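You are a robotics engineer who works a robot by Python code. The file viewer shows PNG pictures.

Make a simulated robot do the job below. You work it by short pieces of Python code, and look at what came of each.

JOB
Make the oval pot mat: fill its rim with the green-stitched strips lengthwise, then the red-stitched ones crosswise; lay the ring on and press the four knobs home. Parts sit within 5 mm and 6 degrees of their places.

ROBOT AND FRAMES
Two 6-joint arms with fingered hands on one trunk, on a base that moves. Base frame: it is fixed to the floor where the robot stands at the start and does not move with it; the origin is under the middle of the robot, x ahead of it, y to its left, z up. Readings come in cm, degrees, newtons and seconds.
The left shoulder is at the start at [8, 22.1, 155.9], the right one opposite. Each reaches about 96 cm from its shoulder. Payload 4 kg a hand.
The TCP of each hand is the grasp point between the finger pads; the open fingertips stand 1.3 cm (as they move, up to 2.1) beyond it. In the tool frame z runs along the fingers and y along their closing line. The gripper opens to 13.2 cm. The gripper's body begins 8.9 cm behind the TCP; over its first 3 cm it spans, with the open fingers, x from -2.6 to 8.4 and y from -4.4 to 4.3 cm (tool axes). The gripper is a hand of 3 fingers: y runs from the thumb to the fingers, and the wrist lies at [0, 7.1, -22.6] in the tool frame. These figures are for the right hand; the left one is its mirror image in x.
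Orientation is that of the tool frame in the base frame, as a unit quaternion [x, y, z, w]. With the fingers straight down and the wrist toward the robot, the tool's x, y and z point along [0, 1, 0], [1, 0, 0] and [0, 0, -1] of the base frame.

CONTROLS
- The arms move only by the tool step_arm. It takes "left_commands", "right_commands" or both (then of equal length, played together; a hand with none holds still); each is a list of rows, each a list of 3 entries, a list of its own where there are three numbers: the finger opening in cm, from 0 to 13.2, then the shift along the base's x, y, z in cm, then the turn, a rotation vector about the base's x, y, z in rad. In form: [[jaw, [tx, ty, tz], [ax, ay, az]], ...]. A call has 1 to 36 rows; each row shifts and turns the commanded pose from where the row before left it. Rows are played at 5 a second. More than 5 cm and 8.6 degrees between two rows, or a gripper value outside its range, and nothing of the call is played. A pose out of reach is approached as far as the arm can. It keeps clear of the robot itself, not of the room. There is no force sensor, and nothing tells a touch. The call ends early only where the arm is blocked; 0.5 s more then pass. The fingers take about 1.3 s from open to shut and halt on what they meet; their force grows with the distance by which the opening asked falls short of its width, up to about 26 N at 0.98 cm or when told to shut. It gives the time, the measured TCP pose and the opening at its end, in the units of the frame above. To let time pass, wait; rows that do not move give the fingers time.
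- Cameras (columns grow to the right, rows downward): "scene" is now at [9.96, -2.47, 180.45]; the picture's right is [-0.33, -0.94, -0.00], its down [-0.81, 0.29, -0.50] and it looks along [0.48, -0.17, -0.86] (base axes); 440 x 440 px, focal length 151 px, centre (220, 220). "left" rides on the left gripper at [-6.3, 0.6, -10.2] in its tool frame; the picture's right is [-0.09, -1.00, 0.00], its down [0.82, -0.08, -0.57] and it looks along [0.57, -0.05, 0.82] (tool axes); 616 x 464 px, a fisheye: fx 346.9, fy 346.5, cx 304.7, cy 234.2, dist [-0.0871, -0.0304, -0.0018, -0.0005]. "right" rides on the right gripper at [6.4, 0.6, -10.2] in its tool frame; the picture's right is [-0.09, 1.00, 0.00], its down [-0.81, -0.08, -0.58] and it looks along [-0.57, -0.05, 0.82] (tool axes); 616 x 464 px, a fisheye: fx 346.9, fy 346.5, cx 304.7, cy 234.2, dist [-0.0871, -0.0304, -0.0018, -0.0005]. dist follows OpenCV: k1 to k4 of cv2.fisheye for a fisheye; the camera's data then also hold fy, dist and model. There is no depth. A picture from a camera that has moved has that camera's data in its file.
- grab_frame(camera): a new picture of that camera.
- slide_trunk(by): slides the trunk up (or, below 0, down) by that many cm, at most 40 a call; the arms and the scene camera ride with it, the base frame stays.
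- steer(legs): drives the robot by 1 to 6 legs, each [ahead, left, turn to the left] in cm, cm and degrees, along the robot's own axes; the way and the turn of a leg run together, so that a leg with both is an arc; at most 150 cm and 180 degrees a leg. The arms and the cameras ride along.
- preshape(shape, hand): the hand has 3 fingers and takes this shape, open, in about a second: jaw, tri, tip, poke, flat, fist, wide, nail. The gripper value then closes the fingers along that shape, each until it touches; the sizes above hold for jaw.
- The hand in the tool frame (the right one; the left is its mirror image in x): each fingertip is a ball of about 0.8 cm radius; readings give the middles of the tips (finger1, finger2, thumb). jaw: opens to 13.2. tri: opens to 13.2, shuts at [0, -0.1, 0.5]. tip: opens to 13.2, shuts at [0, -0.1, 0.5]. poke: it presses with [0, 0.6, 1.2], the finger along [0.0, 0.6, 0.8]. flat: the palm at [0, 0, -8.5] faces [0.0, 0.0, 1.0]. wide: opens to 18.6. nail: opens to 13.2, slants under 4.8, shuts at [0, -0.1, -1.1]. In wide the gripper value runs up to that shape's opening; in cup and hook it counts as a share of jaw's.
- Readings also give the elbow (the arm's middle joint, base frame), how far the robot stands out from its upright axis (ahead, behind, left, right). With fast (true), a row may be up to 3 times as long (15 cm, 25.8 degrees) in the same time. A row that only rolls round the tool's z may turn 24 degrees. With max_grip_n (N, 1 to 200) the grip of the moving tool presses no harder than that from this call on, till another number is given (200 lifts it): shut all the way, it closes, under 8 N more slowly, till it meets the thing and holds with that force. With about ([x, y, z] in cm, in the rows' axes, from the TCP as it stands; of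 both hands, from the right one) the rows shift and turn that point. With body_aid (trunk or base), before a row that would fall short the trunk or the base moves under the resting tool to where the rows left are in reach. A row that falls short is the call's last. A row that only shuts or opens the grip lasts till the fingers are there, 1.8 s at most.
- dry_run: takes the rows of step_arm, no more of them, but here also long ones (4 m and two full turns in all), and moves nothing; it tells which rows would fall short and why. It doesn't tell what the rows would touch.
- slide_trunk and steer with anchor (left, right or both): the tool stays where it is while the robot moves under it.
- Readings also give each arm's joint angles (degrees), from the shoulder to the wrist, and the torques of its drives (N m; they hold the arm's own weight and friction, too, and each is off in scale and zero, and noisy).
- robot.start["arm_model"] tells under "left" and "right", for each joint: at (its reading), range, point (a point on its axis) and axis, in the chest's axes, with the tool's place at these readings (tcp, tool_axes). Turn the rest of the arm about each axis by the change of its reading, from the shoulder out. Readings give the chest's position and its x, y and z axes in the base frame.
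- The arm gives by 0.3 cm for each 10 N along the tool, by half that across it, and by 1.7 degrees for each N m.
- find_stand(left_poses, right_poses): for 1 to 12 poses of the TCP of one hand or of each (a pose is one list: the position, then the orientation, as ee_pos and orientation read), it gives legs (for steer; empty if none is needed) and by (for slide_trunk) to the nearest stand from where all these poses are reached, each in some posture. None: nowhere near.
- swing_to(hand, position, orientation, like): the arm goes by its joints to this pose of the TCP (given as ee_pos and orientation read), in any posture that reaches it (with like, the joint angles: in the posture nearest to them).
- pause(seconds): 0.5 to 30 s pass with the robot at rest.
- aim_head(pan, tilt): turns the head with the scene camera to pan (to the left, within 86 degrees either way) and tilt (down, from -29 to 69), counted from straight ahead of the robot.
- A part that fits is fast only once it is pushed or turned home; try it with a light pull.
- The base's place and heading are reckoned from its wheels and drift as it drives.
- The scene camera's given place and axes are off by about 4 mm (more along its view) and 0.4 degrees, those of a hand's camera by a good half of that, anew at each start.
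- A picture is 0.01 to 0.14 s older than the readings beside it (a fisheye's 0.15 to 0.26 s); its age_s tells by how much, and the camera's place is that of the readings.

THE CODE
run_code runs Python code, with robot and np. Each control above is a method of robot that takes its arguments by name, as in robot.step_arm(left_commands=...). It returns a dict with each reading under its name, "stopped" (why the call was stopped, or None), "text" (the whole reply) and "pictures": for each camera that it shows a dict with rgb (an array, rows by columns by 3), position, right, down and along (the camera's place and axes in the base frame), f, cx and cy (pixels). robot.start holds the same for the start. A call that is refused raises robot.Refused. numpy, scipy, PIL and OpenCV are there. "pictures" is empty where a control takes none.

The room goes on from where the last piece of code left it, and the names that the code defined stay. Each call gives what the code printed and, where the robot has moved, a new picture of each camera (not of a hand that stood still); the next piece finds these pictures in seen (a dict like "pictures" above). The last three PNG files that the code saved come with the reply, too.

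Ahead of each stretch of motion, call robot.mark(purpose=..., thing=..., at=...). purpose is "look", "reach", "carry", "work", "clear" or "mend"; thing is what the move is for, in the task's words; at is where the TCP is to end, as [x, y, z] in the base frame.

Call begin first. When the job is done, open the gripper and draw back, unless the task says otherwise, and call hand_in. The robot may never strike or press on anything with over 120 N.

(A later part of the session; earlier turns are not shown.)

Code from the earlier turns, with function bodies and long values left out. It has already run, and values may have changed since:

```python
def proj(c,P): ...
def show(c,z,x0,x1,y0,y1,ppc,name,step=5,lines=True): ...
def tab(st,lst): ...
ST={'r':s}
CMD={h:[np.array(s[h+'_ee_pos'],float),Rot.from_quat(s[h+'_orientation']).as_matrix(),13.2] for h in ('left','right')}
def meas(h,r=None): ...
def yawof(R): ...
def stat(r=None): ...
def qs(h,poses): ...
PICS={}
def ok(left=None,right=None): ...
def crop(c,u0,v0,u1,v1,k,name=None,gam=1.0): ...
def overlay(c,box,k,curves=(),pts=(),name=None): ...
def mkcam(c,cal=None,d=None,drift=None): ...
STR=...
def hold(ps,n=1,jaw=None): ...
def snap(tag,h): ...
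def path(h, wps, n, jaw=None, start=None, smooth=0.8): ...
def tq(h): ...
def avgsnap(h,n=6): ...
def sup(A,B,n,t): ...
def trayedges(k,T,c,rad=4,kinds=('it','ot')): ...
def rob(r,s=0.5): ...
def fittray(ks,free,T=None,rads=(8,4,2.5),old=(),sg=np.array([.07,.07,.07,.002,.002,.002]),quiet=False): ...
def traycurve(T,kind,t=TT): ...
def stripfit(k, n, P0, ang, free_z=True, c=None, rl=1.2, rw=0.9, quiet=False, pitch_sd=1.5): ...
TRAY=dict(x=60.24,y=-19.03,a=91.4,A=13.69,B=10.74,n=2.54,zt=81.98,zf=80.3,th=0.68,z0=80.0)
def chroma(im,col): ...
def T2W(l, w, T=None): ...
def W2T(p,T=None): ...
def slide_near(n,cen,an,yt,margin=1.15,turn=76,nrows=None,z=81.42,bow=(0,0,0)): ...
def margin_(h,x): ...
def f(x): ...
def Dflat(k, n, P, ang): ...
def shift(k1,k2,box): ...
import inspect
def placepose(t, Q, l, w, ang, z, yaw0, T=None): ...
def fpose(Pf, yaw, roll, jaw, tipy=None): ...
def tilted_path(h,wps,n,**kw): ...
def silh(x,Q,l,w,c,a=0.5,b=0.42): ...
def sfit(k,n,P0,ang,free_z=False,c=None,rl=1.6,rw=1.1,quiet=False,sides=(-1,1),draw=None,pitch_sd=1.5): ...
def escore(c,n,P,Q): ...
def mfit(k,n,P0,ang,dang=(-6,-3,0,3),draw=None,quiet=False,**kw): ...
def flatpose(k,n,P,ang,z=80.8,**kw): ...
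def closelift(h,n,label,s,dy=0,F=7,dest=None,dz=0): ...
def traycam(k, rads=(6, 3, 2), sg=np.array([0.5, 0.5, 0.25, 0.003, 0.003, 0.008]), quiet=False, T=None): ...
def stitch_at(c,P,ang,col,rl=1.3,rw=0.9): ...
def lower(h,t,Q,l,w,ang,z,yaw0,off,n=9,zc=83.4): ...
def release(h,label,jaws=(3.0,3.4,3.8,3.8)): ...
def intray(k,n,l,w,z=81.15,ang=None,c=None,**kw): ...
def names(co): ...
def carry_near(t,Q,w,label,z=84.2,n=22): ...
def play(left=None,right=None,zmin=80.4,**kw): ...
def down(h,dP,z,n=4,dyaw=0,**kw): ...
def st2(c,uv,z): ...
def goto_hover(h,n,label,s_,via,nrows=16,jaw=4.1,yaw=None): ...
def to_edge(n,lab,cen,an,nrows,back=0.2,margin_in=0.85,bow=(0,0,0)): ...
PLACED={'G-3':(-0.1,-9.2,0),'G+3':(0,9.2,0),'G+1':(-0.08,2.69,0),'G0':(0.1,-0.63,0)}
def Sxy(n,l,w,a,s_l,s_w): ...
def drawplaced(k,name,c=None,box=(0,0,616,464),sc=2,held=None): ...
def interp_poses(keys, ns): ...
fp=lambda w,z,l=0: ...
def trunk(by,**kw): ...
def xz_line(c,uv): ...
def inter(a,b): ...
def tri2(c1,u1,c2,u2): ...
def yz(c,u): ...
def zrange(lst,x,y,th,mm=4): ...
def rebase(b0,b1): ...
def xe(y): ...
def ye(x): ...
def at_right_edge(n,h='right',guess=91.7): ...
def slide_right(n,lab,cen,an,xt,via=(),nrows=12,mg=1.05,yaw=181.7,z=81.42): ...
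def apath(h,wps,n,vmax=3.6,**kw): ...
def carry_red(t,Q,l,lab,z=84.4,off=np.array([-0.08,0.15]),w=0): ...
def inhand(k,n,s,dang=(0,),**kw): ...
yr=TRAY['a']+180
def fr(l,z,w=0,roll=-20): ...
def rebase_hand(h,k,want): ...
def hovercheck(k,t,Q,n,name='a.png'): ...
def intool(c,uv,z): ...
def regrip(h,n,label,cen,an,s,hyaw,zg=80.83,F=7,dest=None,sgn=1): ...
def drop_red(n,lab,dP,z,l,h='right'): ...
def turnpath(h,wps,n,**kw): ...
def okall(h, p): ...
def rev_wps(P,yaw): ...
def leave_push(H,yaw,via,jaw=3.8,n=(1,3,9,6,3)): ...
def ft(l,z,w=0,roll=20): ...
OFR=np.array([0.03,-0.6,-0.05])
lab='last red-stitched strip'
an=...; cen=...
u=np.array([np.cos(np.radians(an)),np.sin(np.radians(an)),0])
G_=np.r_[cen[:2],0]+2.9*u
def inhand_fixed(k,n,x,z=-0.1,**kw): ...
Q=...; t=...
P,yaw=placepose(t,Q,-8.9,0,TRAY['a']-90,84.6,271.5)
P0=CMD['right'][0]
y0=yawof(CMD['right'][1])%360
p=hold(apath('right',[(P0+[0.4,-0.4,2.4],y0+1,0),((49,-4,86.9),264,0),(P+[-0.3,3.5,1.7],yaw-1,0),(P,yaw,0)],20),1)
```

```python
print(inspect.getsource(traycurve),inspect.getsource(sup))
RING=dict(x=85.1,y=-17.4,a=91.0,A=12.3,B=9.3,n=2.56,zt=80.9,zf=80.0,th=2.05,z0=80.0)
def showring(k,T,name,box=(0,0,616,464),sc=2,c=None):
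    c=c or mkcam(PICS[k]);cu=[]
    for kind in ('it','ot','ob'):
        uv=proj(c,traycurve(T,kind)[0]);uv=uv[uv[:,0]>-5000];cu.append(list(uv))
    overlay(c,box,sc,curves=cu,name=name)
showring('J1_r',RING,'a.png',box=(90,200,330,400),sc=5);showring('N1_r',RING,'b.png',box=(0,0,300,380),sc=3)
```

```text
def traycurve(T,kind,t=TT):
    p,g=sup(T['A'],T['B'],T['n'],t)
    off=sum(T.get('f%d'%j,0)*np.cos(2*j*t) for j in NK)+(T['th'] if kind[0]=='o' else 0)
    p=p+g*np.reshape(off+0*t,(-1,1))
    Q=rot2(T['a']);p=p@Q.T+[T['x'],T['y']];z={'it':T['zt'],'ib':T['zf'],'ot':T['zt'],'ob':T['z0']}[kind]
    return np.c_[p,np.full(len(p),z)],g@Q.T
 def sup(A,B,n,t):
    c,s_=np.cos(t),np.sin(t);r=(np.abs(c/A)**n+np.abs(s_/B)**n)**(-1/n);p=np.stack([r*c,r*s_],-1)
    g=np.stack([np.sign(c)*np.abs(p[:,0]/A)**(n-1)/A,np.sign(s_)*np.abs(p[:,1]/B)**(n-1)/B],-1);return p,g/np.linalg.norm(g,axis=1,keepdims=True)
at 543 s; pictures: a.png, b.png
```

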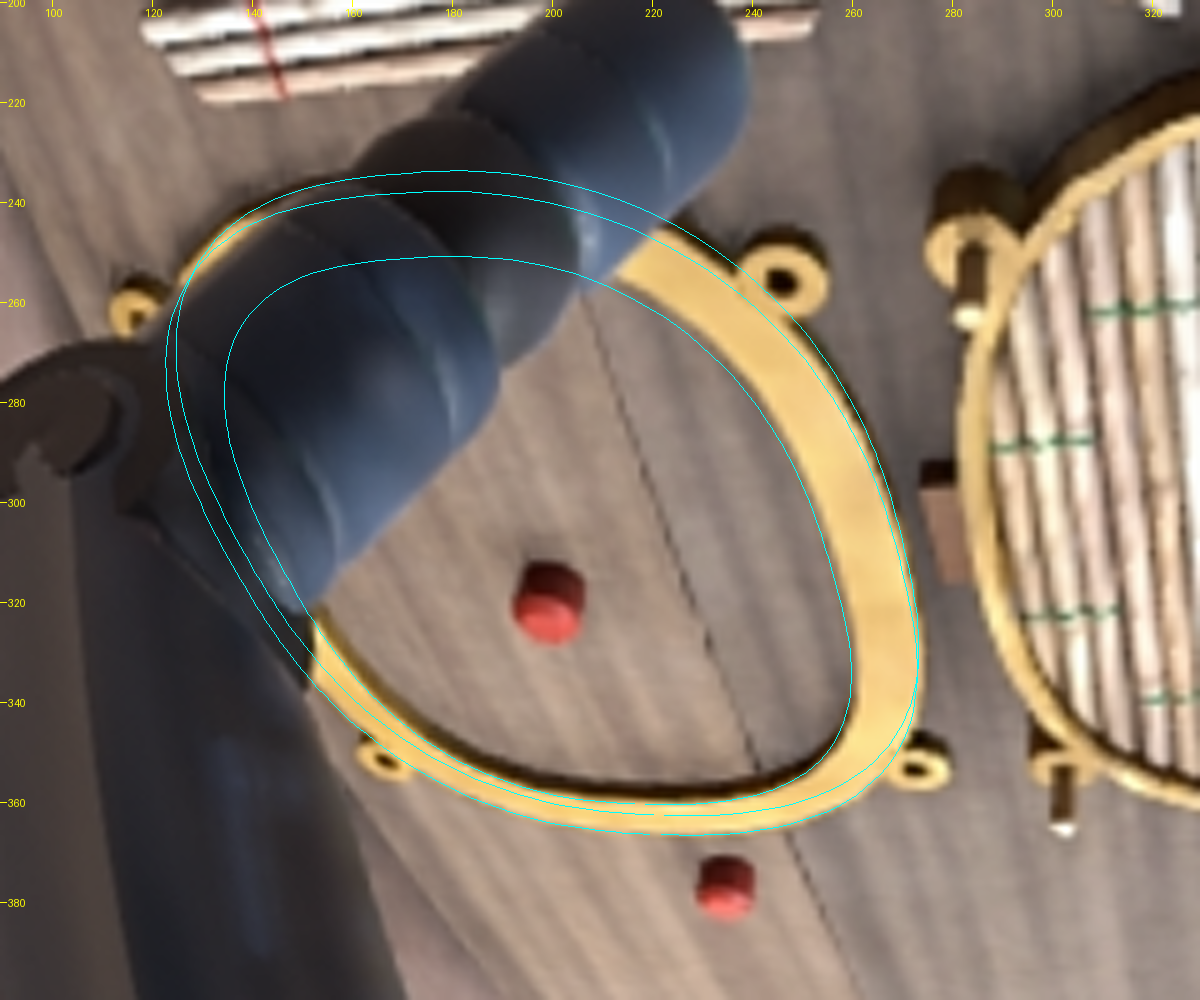

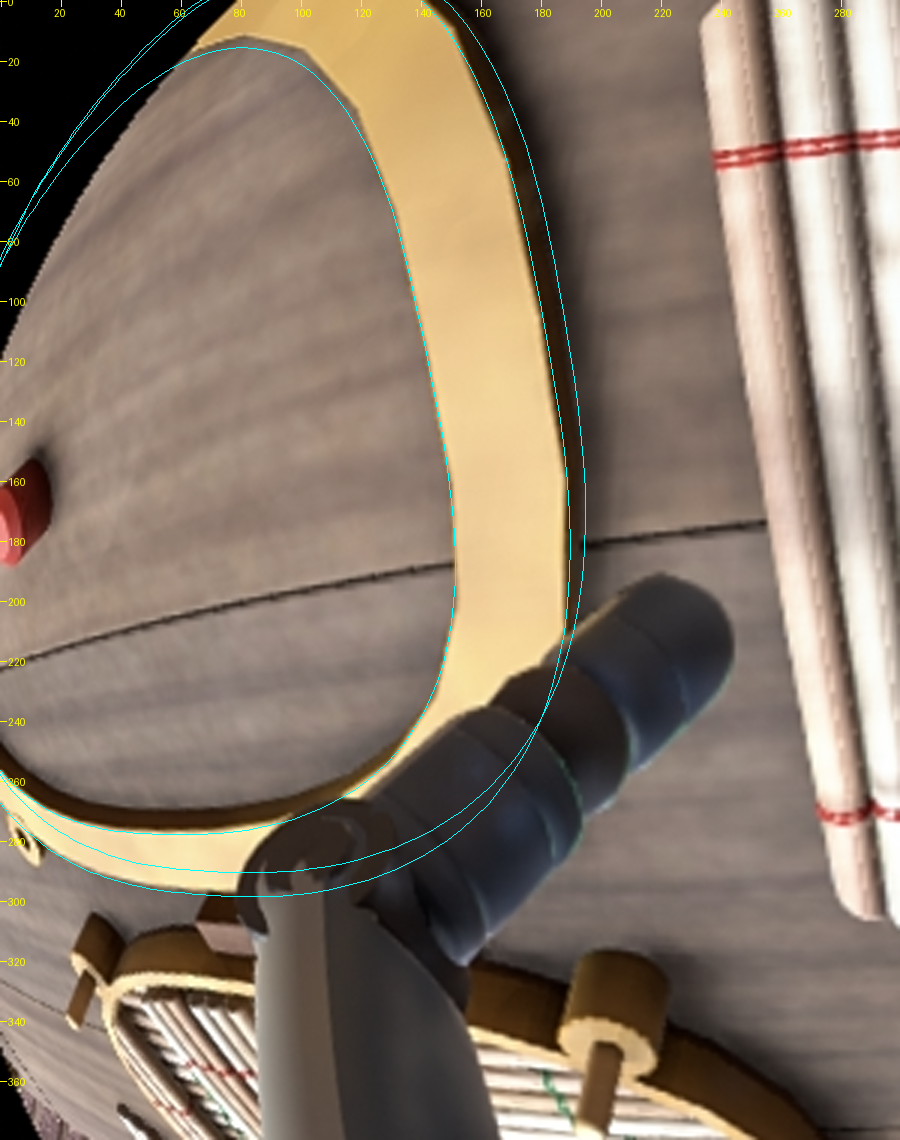

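```python
import inspect
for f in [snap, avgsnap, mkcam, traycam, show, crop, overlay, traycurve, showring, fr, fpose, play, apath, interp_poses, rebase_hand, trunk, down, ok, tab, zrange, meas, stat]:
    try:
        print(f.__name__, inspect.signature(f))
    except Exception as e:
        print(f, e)
print(TRAY, RING)
print({h:(np.round(CMD[h][0],2), round(yawof(CMD[h][1]),1), CMD[h][2]) for h in CMD})
r=robot.grab_frame(camera='scene')
from PIL import Image
im=r['pictures']['scene']['rgb']
Image.fromarray(im).resize((1100,1100),Image.LANCZOS).save('sc.png')
print(r['text'][:3000])
```

```text
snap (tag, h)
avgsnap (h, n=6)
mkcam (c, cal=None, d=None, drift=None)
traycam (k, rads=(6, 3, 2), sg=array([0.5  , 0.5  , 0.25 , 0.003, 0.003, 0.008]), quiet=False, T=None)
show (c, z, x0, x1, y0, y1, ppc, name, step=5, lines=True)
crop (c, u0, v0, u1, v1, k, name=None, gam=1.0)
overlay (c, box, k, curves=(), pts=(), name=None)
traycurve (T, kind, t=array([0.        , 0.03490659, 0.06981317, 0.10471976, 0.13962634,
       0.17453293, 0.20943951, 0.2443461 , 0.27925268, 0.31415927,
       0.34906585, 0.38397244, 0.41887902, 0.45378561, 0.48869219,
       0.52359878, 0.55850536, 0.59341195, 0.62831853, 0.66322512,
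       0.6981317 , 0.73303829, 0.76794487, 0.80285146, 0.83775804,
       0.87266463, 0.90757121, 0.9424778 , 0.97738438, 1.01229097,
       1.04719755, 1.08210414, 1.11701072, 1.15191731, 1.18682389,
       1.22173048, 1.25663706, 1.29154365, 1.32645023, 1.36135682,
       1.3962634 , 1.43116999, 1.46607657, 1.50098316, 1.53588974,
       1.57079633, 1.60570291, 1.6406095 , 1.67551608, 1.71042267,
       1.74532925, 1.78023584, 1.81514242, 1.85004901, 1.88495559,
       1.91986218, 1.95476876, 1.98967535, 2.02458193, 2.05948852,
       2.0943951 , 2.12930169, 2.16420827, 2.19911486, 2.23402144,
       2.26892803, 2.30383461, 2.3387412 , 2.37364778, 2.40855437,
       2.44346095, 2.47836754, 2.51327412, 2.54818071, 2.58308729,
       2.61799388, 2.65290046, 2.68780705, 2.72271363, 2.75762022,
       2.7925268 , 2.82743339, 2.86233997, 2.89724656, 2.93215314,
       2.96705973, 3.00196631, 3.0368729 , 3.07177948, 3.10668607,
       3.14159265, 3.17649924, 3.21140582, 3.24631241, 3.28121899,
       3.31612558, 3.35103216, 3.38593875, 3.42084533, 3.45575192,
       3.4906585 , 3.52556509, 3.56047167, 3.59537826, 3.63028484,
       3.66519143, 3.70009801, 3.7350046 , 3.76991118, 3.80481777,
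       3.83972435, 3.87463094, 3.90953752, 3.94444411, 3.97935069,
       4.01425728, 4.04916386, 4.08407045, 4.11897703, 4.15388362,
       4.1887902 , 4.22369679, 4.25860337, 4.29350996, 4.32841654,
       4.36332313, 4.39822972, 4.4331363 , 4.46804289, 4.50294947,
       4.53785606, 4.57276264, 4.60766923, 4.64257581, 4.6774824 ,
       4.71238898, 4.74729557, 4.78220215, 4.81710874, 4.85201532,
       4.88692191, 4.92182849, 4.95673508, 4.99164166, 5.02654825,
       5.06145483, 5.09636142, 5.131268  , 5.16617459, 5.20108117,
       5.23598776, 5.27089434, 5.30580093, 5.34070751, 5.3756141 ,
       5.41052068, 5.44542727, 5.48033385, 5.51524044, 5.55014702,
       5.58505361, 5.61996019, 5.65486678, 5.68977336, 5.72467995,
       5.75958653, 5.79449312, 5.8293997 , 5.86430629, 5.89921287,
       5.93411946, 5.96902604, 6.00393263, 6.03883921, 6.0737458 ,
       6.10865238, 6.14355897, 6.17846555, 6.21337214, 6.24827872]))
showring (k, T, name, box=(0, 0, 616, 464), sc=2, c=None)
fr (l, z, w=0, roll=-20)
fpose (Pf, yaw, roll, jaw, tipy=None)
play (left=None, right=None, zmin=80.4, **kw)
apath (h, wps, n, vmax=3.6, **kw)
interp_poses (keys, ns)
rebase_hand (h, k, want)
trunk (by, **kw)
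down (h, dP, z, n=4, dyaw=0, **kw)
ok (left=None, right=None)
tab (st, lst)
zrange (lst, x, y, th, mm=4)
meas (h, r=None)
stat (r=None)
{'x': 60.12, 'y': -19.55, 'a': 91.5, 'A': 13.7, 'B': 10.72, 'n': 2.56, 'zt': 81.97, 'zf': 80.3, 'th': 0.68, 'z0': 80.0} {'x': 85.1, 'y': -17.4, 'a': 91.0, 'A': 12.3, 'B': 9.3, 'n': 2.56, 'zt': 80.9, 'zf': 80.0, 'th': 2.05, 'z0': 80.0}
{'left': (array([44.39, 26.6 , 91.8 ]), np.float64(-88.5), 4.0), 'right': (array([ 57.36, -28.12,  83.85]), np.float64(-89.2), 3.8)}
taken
at 543 s; pictures: sc.png
```

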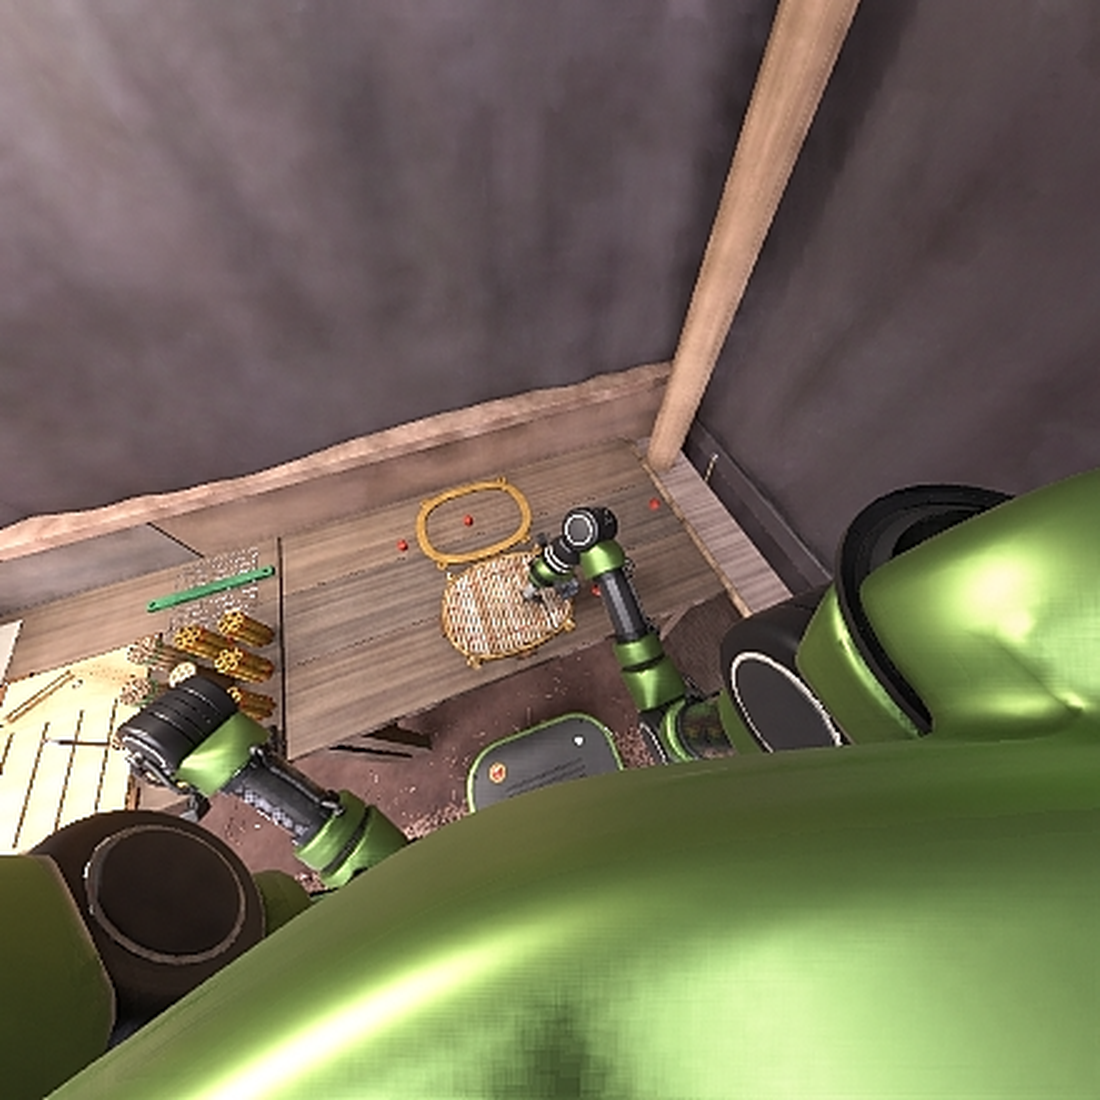

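```python
k=snap('Q0','right')
print(k, list(PICS.keys())[-12:])
Image.fromarray(PICS[k]['rgb']).resize((1232,928),Image.LANCZOS).save('a.png')
print(PLACED if len(str(PLACED))<3000 else str(PLACED)[:3000])
print(stat())
print(STR if len(str(STR))<2500 else str(STR)[:2500])
```

```text
Q0_r ['M1_r', 'N1_r', 'N2_r', 'O1_r', 'O3_r', 'P1_r', 'Q1_r', 'S1_r', 'S3_r', 'S3_l', 'T1_r', 'Q0_r']
{'G-3': (-0.1, -9.2, 0), 'G+3': (0, 9.2, 0), 'G+1': (-0.05, 3.17, 0), 'G0': (0.05, 0.17, 0), 'G2a': (0.03, 6.18, 0), 'G-1': (0, -2.85, 0), 'G2b': (0, -6.0, 0), 'R4a': (np.float64(12.16634840580682), np.float64(0.11072543569378182), 0), 'R2b': (6.17, -0.05, 0), 'R1a': (3.18, -0.1, 0), 'R3b': (9.17, 0.05, 0), 'R4b': (np.float64(-12.106296824439507), np.float64(-0.0624873215721366), 0), 'R0': (0.2, 0.1, 0), 'R1b': (-2.72, 0.15, 0), 'R2a': (-5.72, 0.1, 0), 'R3a': (np.float64(-8.958173943195492), np.float64(-0.0751859064199138), np.float64(0.0692281298870796))}
left [44.06 26.67 91.65] yaw -87.9 tilt [-0.3 -0.3] w 4.06 q [32.5, -16.3, 0.0, 141.0, -34.2, -100.3, -134.0]
right [ 57.33 -28.04  83.93] yaw -89.1 tilt [0. 0.] w 3.72 q [-3.1, -6.0, 0.0, 117.9, 41.7, -105.3, 105.7]
t 543.1 chest [16.62, -14.74, 134.93] base [16.42, -14.95, -0.5] stopped None
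None
{'G-3': [45.96, 3.08, 161, np.float64(7.08785979203677), 'g'], 'G+3': [53.8, 15.75, 91.7, np.float64(7.082939835507956), 'g'], 'G+1': [np.float64(65.02551317972237), np.float64(11.806645046265317), np.float64(94.11000857050333), np.float64(18.27798836635714), 'g'], 'G0': [np.float64(71.48156489749172), np.float64(12.714130282473183), np.float64(96.18233627233066), np.float64(18.97578718819902), 'g'], 'G2a': [np.float64(77.63335673184338), np.float64(14.771721041125854), np.float64(92.85040480374629), np.float64(15.881137488247514), 'g'], 'G-1': [np.float64(92.03726820508503), np.float64(13.675901374552048), np.float64(93.86627911353762), np.float64(18.282189905944907), 'g'], 'R3a': [46.08, 5.9, 168.3, 11.47, 'r'], 'G2b': [np.float64(66.99731582272126), np.float64(-47.960540982243025), np.float64(91.51833736335797), np.float64(15.862005257772443), 'g'], 'R0': [np.float64(50.425522210046275), np.float64(-51.64663393889141), np.float64(90.07592984716598), np.float64(14.733507553232103), 'r'], 'R4a': [np.float64(55.91636923763213), np.float64(-52.17318281454763), np.float64(93.34921299416351), np.float64(4.994277661018354), 'r'], 'R2a': [np.float64(61.348302376492), np.float64(-54.39083416943633), np.float64(94.68571887778238), np.float64(13.579598034585052), 'r'], 'R2b': [np.float64(73.41541005987858), np.float64(-49.983140485121666), np.float64(90.77908928955402), np.float64(13.577627548383292), 'r'], 'R1a': [np.float64(79.53235004668956), np.float64(-54.52916624577293), np.float64(86.68735119325136), np.float64(14.47013167781795), 'r'], 'R4b': [np.float64(88.0704783131475), np.float64(-53.66657704130667), np.float64(89.43189251922168), np.float64(4.991284480826297), 'r'], 'R1b': [np.float64(93.9705908122785), np.float64(-54.17282360645644), np.float64(90.21294829726816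), np.float64(14.44037600274673), 'r'], 'R3b': [np.float64(81.70455128841132), np.float64(-36.47580628895821), np.float64(1.8331906296426723), np.float64(11.450614637716201), 'r']}
at 543 s; pictures: a.png
```

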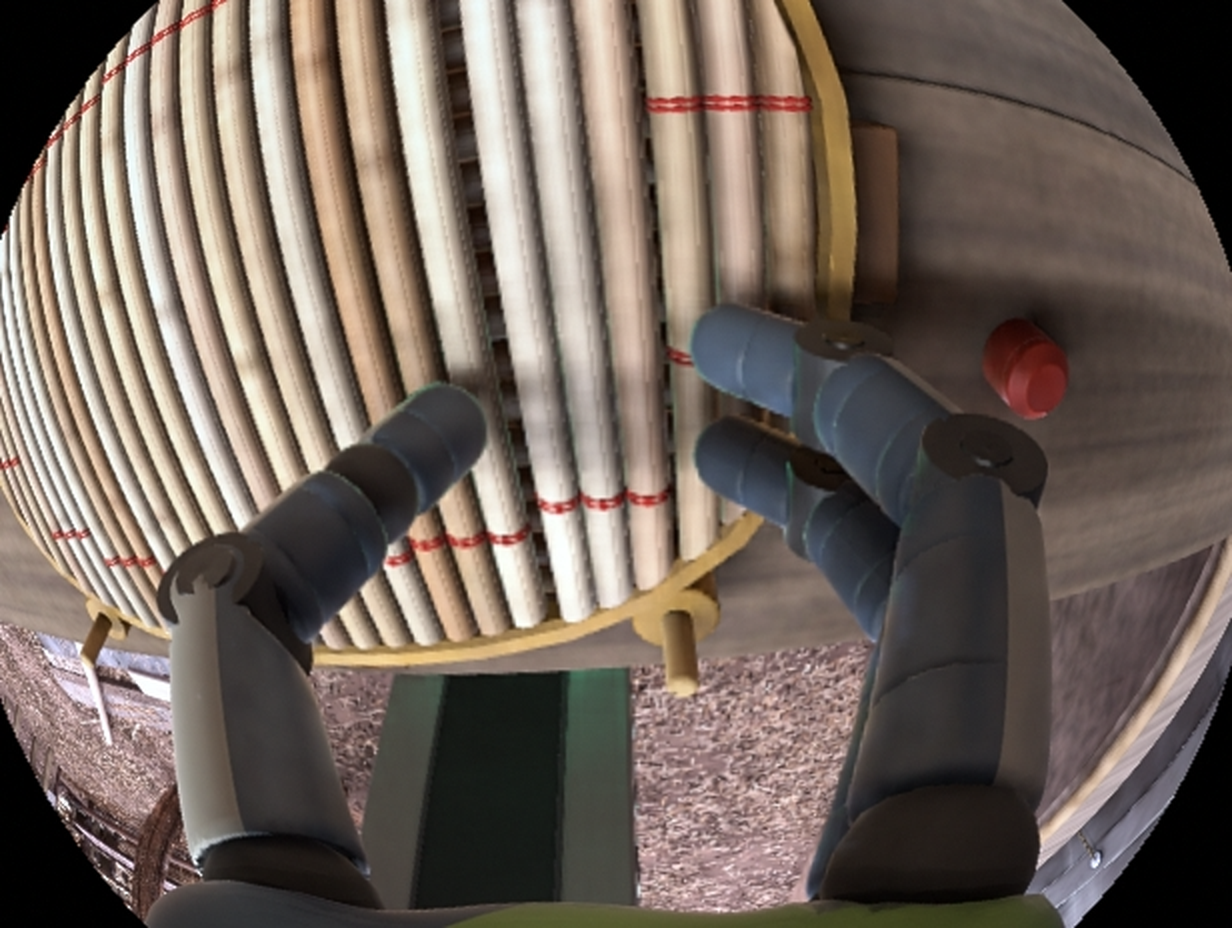

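```python
print(OFR, yr)
p=fr(-0.23,82.85,0,-10); print(np.round(p[0],2), p[2])
ps=interp_poses([tuple(CMD['right']), fr(-8.5,84.0,-2.0,-3), fr(-0.23,84.0,0,-10), fr(-0.23,82.9,0,-10)],[1,3,3])
print(ok(right=ps))
print(ST['r'].keys())
print(ST['r']['text'][:2500])
```

```text
[ 0.03 -0.6  -0.05] 271.5
[ 60.03 -16.66  83.85] 3.8
True
dict_keys(['stopped', 'text', 'time_s', 'left_ee_pos', 'left_orientation', 'left_width', 'left_shape', 'left_fingertips', 'left_joint angles', 'left_joint torques', 'left_elbow', 'right_ee_pos', 'right_orientation', 'right_width', 'right_shape', 'right_fingertips', 'right_joint angles', 'right_joint torques', 'right_elbow', "right joints allow a turn about the tool's z of", 'trunk travel left (down, up)', 'robot x, y, heading', 'stands out', 'chest position', 'chest axes', 'head pan, tilt', 'pictures'])
time_s: 543.1
left_ee_pos: [44.06, 26.67, 91.65]
left_orientation: [1.0, 0.018, -0.003, 0.003]
left_width: 4.06
left_shape: jaw
left_fingertips: [[-1.16, 2.74, 0.52], [1.15, 2.86, 0.49], [0.05, -2.93, 0.39]]
left_joint angles: [32.5, -16.3, 0.0, 141.0, -34.2, -100.3, -134.0]
left_joint torques: [-1.3, 3.15, 0.34, 5.46, -0.24, 0.09, 0.0]
left_elbow: [18.51, 3.56, 98.18]
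right_ee_pos: [57.33, -28.04, 83.93]
right_orientation: [1.0, 0.008, 0.0, 0.0]
right_width: 3.72
right_shape: jaw
right_fingertips: [[1.21, 2.66, 0.57], [-1.21, 2.58, 0.5], [0.0, -2.77, 0.36]]
right_joint angles: [-3.1, -6.0, 0.0, 117.9, 41.7, -105.3, 105.7]
right_joint torques: [1.24, 4.9, -1.14, 7.05, 0.78, 0.33, 0.02]
right_elbow: [24.08, -36.75, 97.47]
right joints allow a turn about the tool's z of: [70.0, -10.0]
trunk travel left (down, up): [-60.3, 23.7]
robot x, y, heading: [16.42, -14.95, -0.5]
stands out: [49.9, 29.0, 48.5, 29.6]
chest position: [16.62, -14.74, 134.93]
chest axes: [[1.0, -0.0043, -0.0011], [0.0043, 1.0, -0.0002], [0.0011, 0.0002, 1.0]]
head pan, tilt: [-19.3, 59.5]
at 543 s; pictures: scene
```

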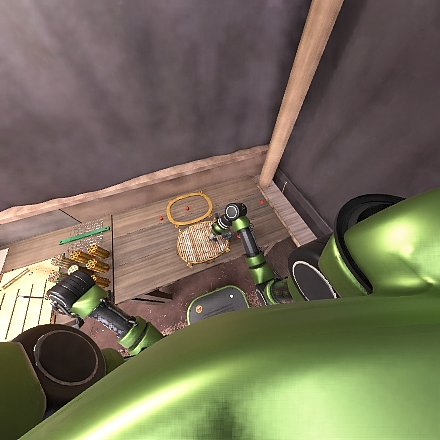

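```python
tgt=fr(-0.23,83.35,0,-10)
robot.mark(purpose='reach', thing='middle red-stitched strip', at=[float(v) for v in tgt[0]])
ps=interp_poses([tuple(CMD['right']), fr(-8.3,84.0,-1.9,-3), fr(-1.2,83.9,-0.1,-10), tgt],[1,3,1])
ps=ps+[ps[-1]]
play(right=ps)
stat()
k=snap('U1','right')
c=traycam(k)
ft_=np.array(ST['r']['right_fingertips'])
P,R=meas('right')[:2]
print(P, [np.round(P+R@t,2) for t in ft_])
Image.fromarray(PICS[k]['rgb']).resize((1232,928),Image.LANCZOS).save('a.png')
```

```text
left [44.05 26.69 91.65] yaw -87.9 tilt [-0.3 -0.3] w 4.06 q [32.5, -16.4, 0.0, 141.1, -34.2, -100.3, -134.0]
right [ 59.91 -16.56  84.52] yaw -88.3 tilt [-0.1  9.9] w 3.7 q [-15.0, -0.5, 0.0, 110.3, 48.3, -93.0, 113.1]
t 544.7 chest [16.63, -14.71, 134.93] base [16.42, -14.95, -0.5] stopped None
U1_r d [ 0.03 -0.57 -0.04] [-0.02  0.03  0.02] sd [0.1  0.09 0.06] n 62 mad 0.60 tcp [ 59.99 -17.16  84.39]
[ 59.91 -16.56  84.52] [array([ 61.2 , -19.04,  83.5 ]), array([ 58.83, -19.24,  83.64]), array([ 59.83, -13.77,  84.65])]
at 545 s; pictures: scene, right, a.png
```

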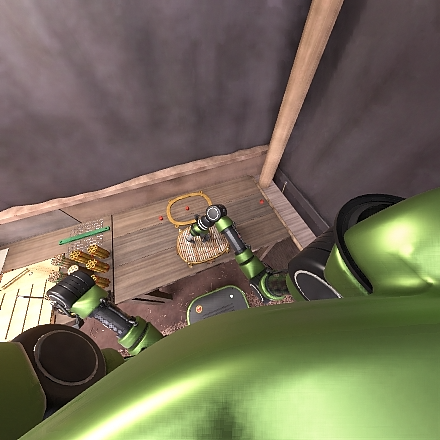

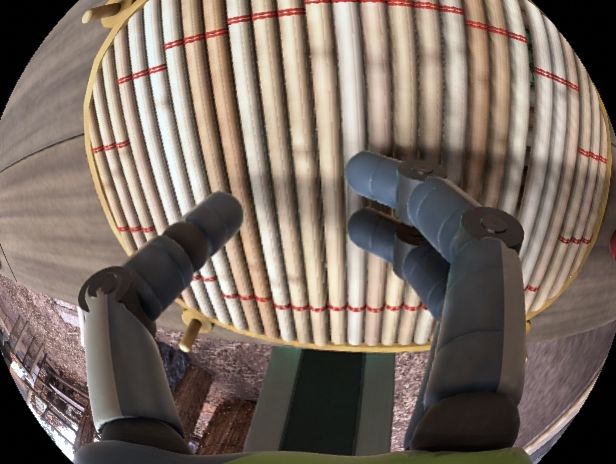

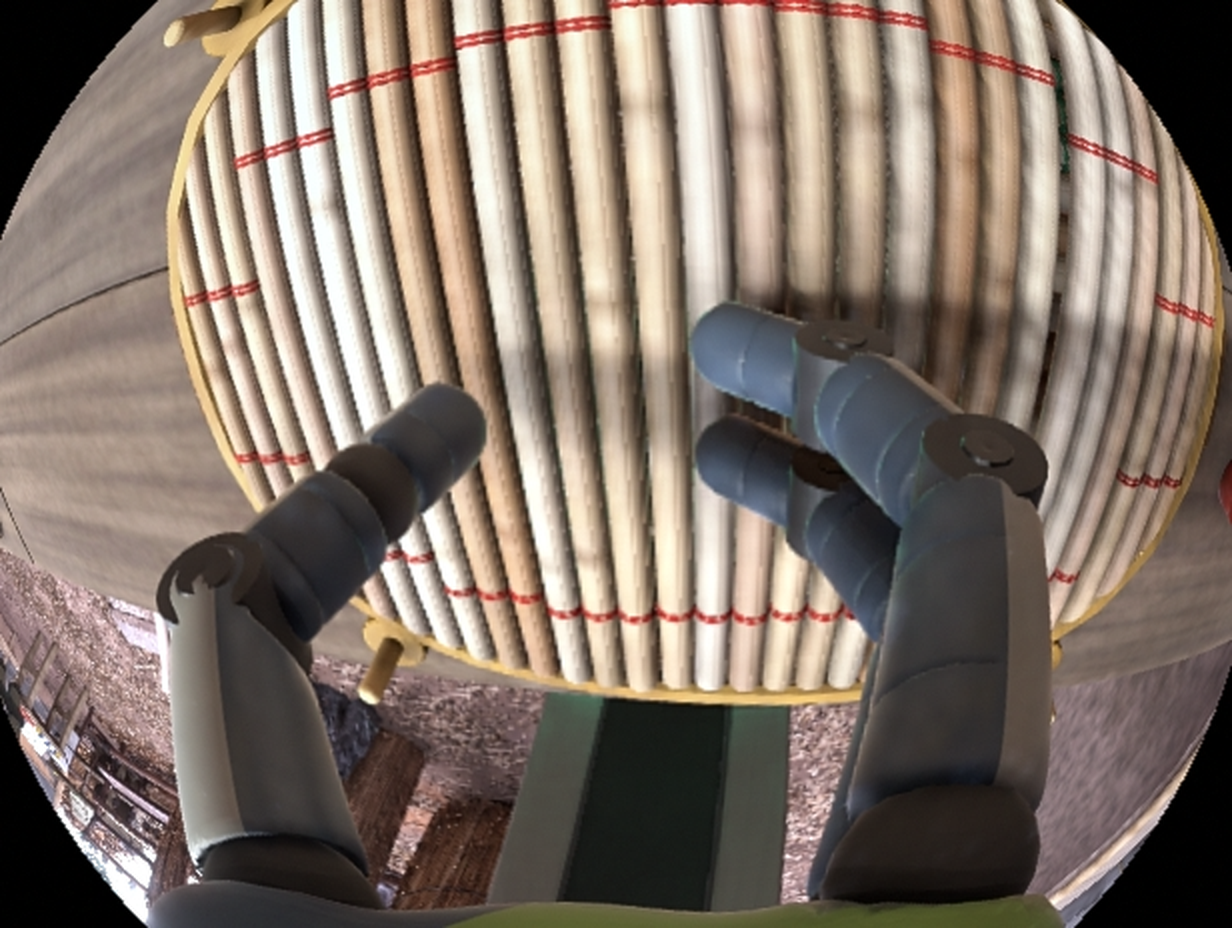

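```python
a=fr(-0.23,82.8,0,-10); b=fr(-0.55,82.8,0,-10); c_=fr(-0.55,83.8,0,-10)
robot.mark(purpose='work', thing='red-stitched strips', at=[float(v) for v in b[0]])
ps=interp_poses([tuple(CMD['right']), a,a,b,b,c_,c_],[2,1,2,1,1,1])
play(right=ps)
stat()
k=snap('U2','right')
c=traycam(k)
Image.fromarray(PICS[k]['rgb']).resize((1232,928),Image.LANCZOS).save('a.png')
```

```text
left [44.05 26.69 91.66] yaw -87.9 tilt [-0.3 -0.3] w 4.06 q [32.5, -16.3, 0.0, 141.1, -34.2, -100.3, -134.1]
right [ 60.04 -16.93  84.82] yaw -88.3 tilt [-0.1  9.9] w 3.81 q [-14.2, -0.4, 0.0, 111.0, 48.6, -94.0, 113.2]
t 546.7 chest [16.62, -14.72, 134.92] base [16.42, -14.95, -0.5] stopped None
U2_r d [ 0.23 -0.45 -0.11] [-0.01  0.02  0.05] sd [0.1  0.09 0.06] n 66 mad 0.54 tcp [ 60.27 -17.43  84.76]
at 547 s; pictures: scene, right, a.png
```

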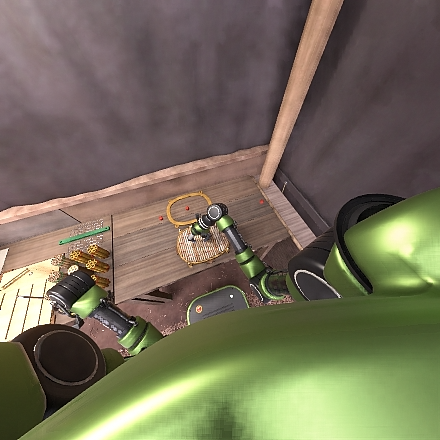

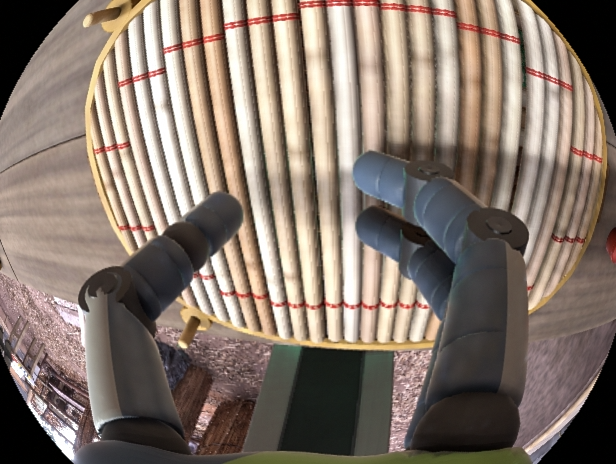

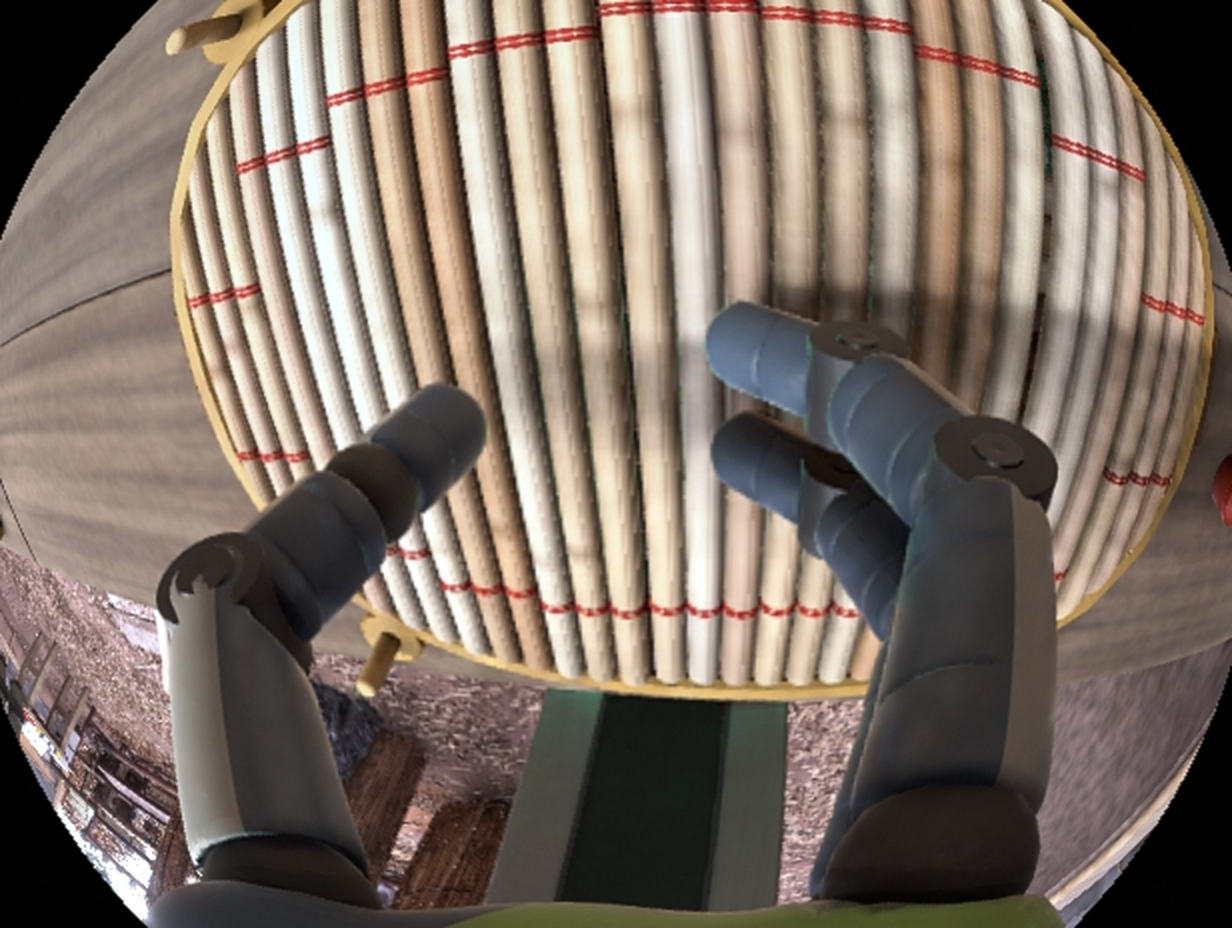

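```python
import cv2
def lprofile(k,c,w0,w1,z=81.75):
    ls=np.arange(-14.5,14.5,0.02); ws=np.arange(w0,w1,0.1)
    L,W=np.meshgrid(ls,ws)
    XY=np.array([T2W(l,w)[:2] for l,w in zip(L.ravel(),W.ravel())])
    P=np.c_[XY,np.full(len(XY),z)]
    uv=np.array(proj(c,P)).reshape(-1,2)
    im=PICS[k]['rgb'].astype(np.float32)
    out=cv2.remap(im,uv[:,0].reshape(L.shape).astype(np.float32),uv[:,1].reshape(L.shape).astype(np.float32),cv2.INTER_CUBIC)
    return ls,out
rows=[]
for k in ['U1_r','U2_r']:
    c=traycam(k)
    ls,out=lprofile(k,c,-6,-2.5) 
    ls,out2=lprofile(k,c,2.5,6)
    print(T2W(0,4))
    for o in (out,out2):
        o=cv2.resize(np.clip(o,0,255).astype(np.uint8),(len(ls),120))
        for l in np.arange(-13.5,13.6,3):
            u=int((l+14.5)/0.02); o[:25,u]=(255,0,0)
        rows.append(o)
Image.fromarray(np.vstack(rows)).save('a.png')
```

```text
U1_r d [ 0.03 -0.57 -0.04] [-0.02  0.03  0.02] sd [0.1  0.09 0.06] n 62 mad 0.60 tcp [ 59.99 -17.16  84.39]
[ 64.1186293  -19.44529221]
U2_r d [ 0.23 -0.45 -0.11] [-0.01  0.02  0.05] sd [0.1  0.09 0.06] n 66 mad 0.54 tcp [ 60.27 -17.43  84.76]
[ 64.1186293  -19.44529221]
at 547 s; pictures: a.png
```

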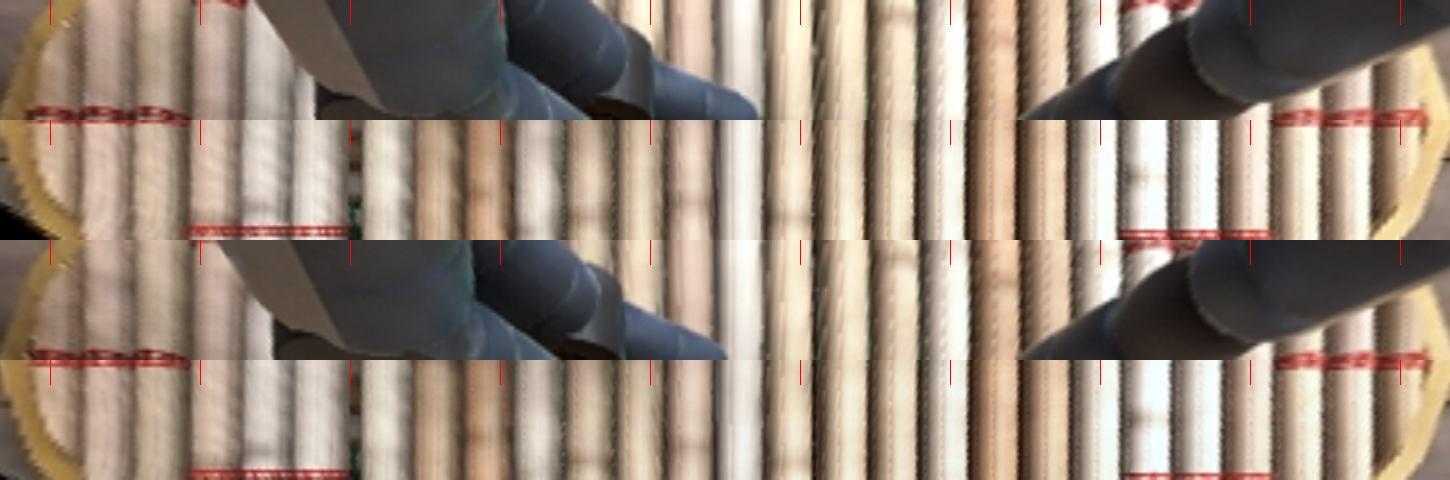

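```python
a=fr(-1.1,82.75,0,-10); b=fr(-1.65,82.75,0,-10)
robot.mark(purpose='work', thing='red-stitched strips', at=[float(v) for v in b[0]])
ps=interp_poses([tuple(CMD['right']), fr(-1.1,83.3,0,-10),a,b,b],[1,2,3,1])
play(right=ps)
stat()
def lview(k,name='a.png',prev=()):
    rows=[]
    for kk in list(prev)+[k]:
        c=traycam(kk)
        ls,o=lprofile(kk,c,2.5,6.5)
        o=cv2.resize(np.clip(o,0,255).astype(np.uint8),(len(ls),150))
        for l in np.arange(-13.5,13.6,3):
            u=int((l+14.5)/0.02); o[:25,u]=(255,0,0)
        rows.append(o)
    Image.fromarray(np.vstack(rows)).save(name)
k=snap('U3','right')
print(ST['r']['right_fingertips'])
lview(k,prev=['U2_r'])
```

```text
left [44.02 26.69 91.65] yaw -87.9 tilt [-0.3 -0.3] w 4.06 q [32.5, -16.3, 0.0, 141.0, -34.2, -100.3, -134.0]
right [ 60.1  -18.09  84.23] yaw -88.2 tilt [0.1 9.7] w 3.81 q [-12.7, -0.9, 0.0, 110.4, 48.8, -94.4, 111.4]
t 548.7 chest [16.44, -14.72, 135.07] base [16.42, -14.95, -0.5] stopped None
[[1.16, 2.89, 0.65], [-1.18, 2.79, 0.61], [0.0, -2.77, 0.36]]
U2_r d [ 0.23 -0.45 -0.11] [-0.01  0.02  0.05] sd [0.1  0.09 0.06] n 66 mad 0.54 tcp [ 60.27 -17.43  84.76]
U3_r d [ 0.11 -0.32 -0.03] [-0.01  0.02  0.03] sd [0.11 0.09 0.06] n 48 mad 0.61 tcp [ 60.22 -18.42  84.13]
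at 549 s; pictures: scene, right, a.png
```

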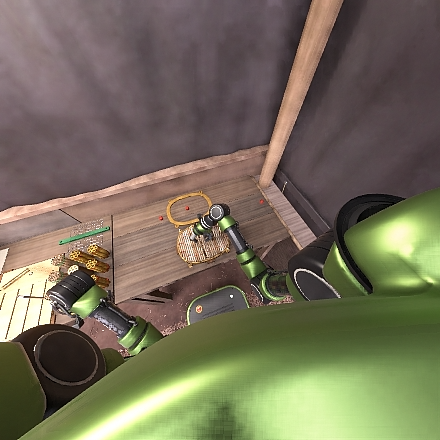

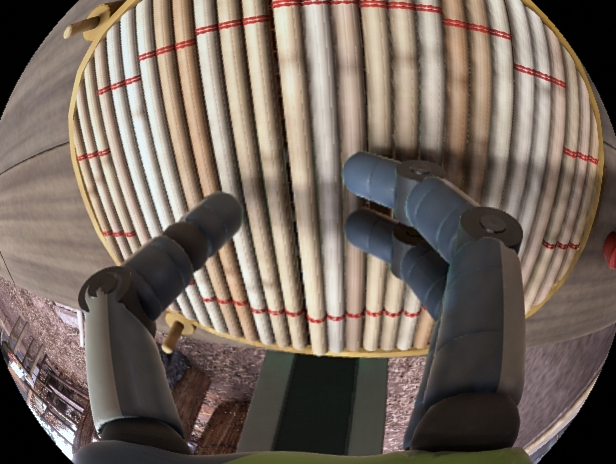

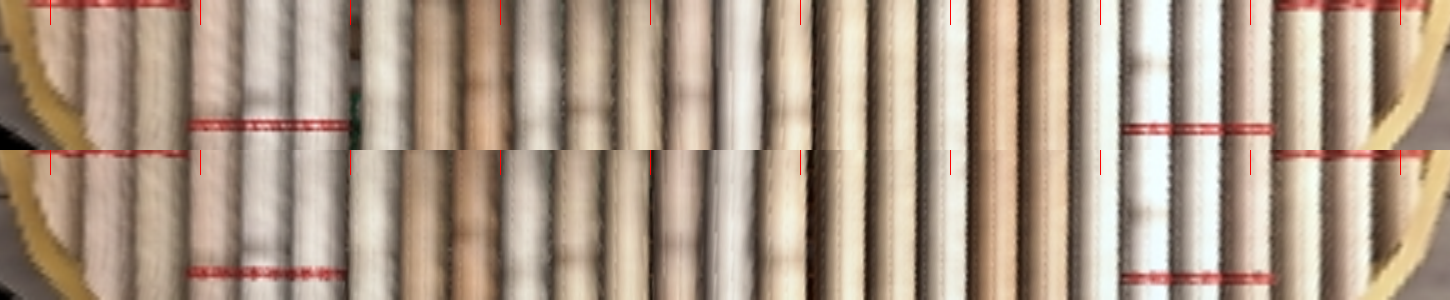

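```python
b=fr(-1.6,84.0,0,-10); c_=fr(-3.5,86.5,0,-5)
robot.mark(purpose='clear', thing='red-stitched strips', at=[float(v) for v in c_[0]])
ps=interp_poses([tuple(CMD['right']), b,c_,c_],[2,1,1])
play(right=ps)
stat()
k=snap('U4','right')
lview(k,prev=['U2_r'])
Image.fromarray(PICS[k]['rgb']).resize((1232,928),Image.LANCZOS).save('b.png')
```

```text
left [44.06 26.68 91.65] yaw -87.9 tilt [-0.3 -0.3] w 4.06 q [32.5, -16.3, 0.0, 141.1, -34.2, -100.3, -134.1]
right [ 60.01 -19.97  87.38] yaw -88.3 tilt [-0.1  5. ] w 3.75 q [-12.5, 0.7, 0.0, 115.4, 45.2, -101.0, 115.8]
t 550.0 chest [16.7, -14.74, 135.06] base [16.42, -14.95, -0.5] stopped None
U2_r d [ 0.23 -0.45 -0.11] [-0.01  0.02  0.05] sd [0.1  0.09 0.06] n 66 mad 0.54 tcp [ 60.27 -17.43  84.76]
U4_r d [ 0.16 -0.   -0.33] [0.02 0.02 0.18] sd [0.07 0.07 0.05] n 98 mad 0.66 tcp [ 60.21 -20.    86.95]
at 550 s; pictures: scene, right, a.png, b.png
```

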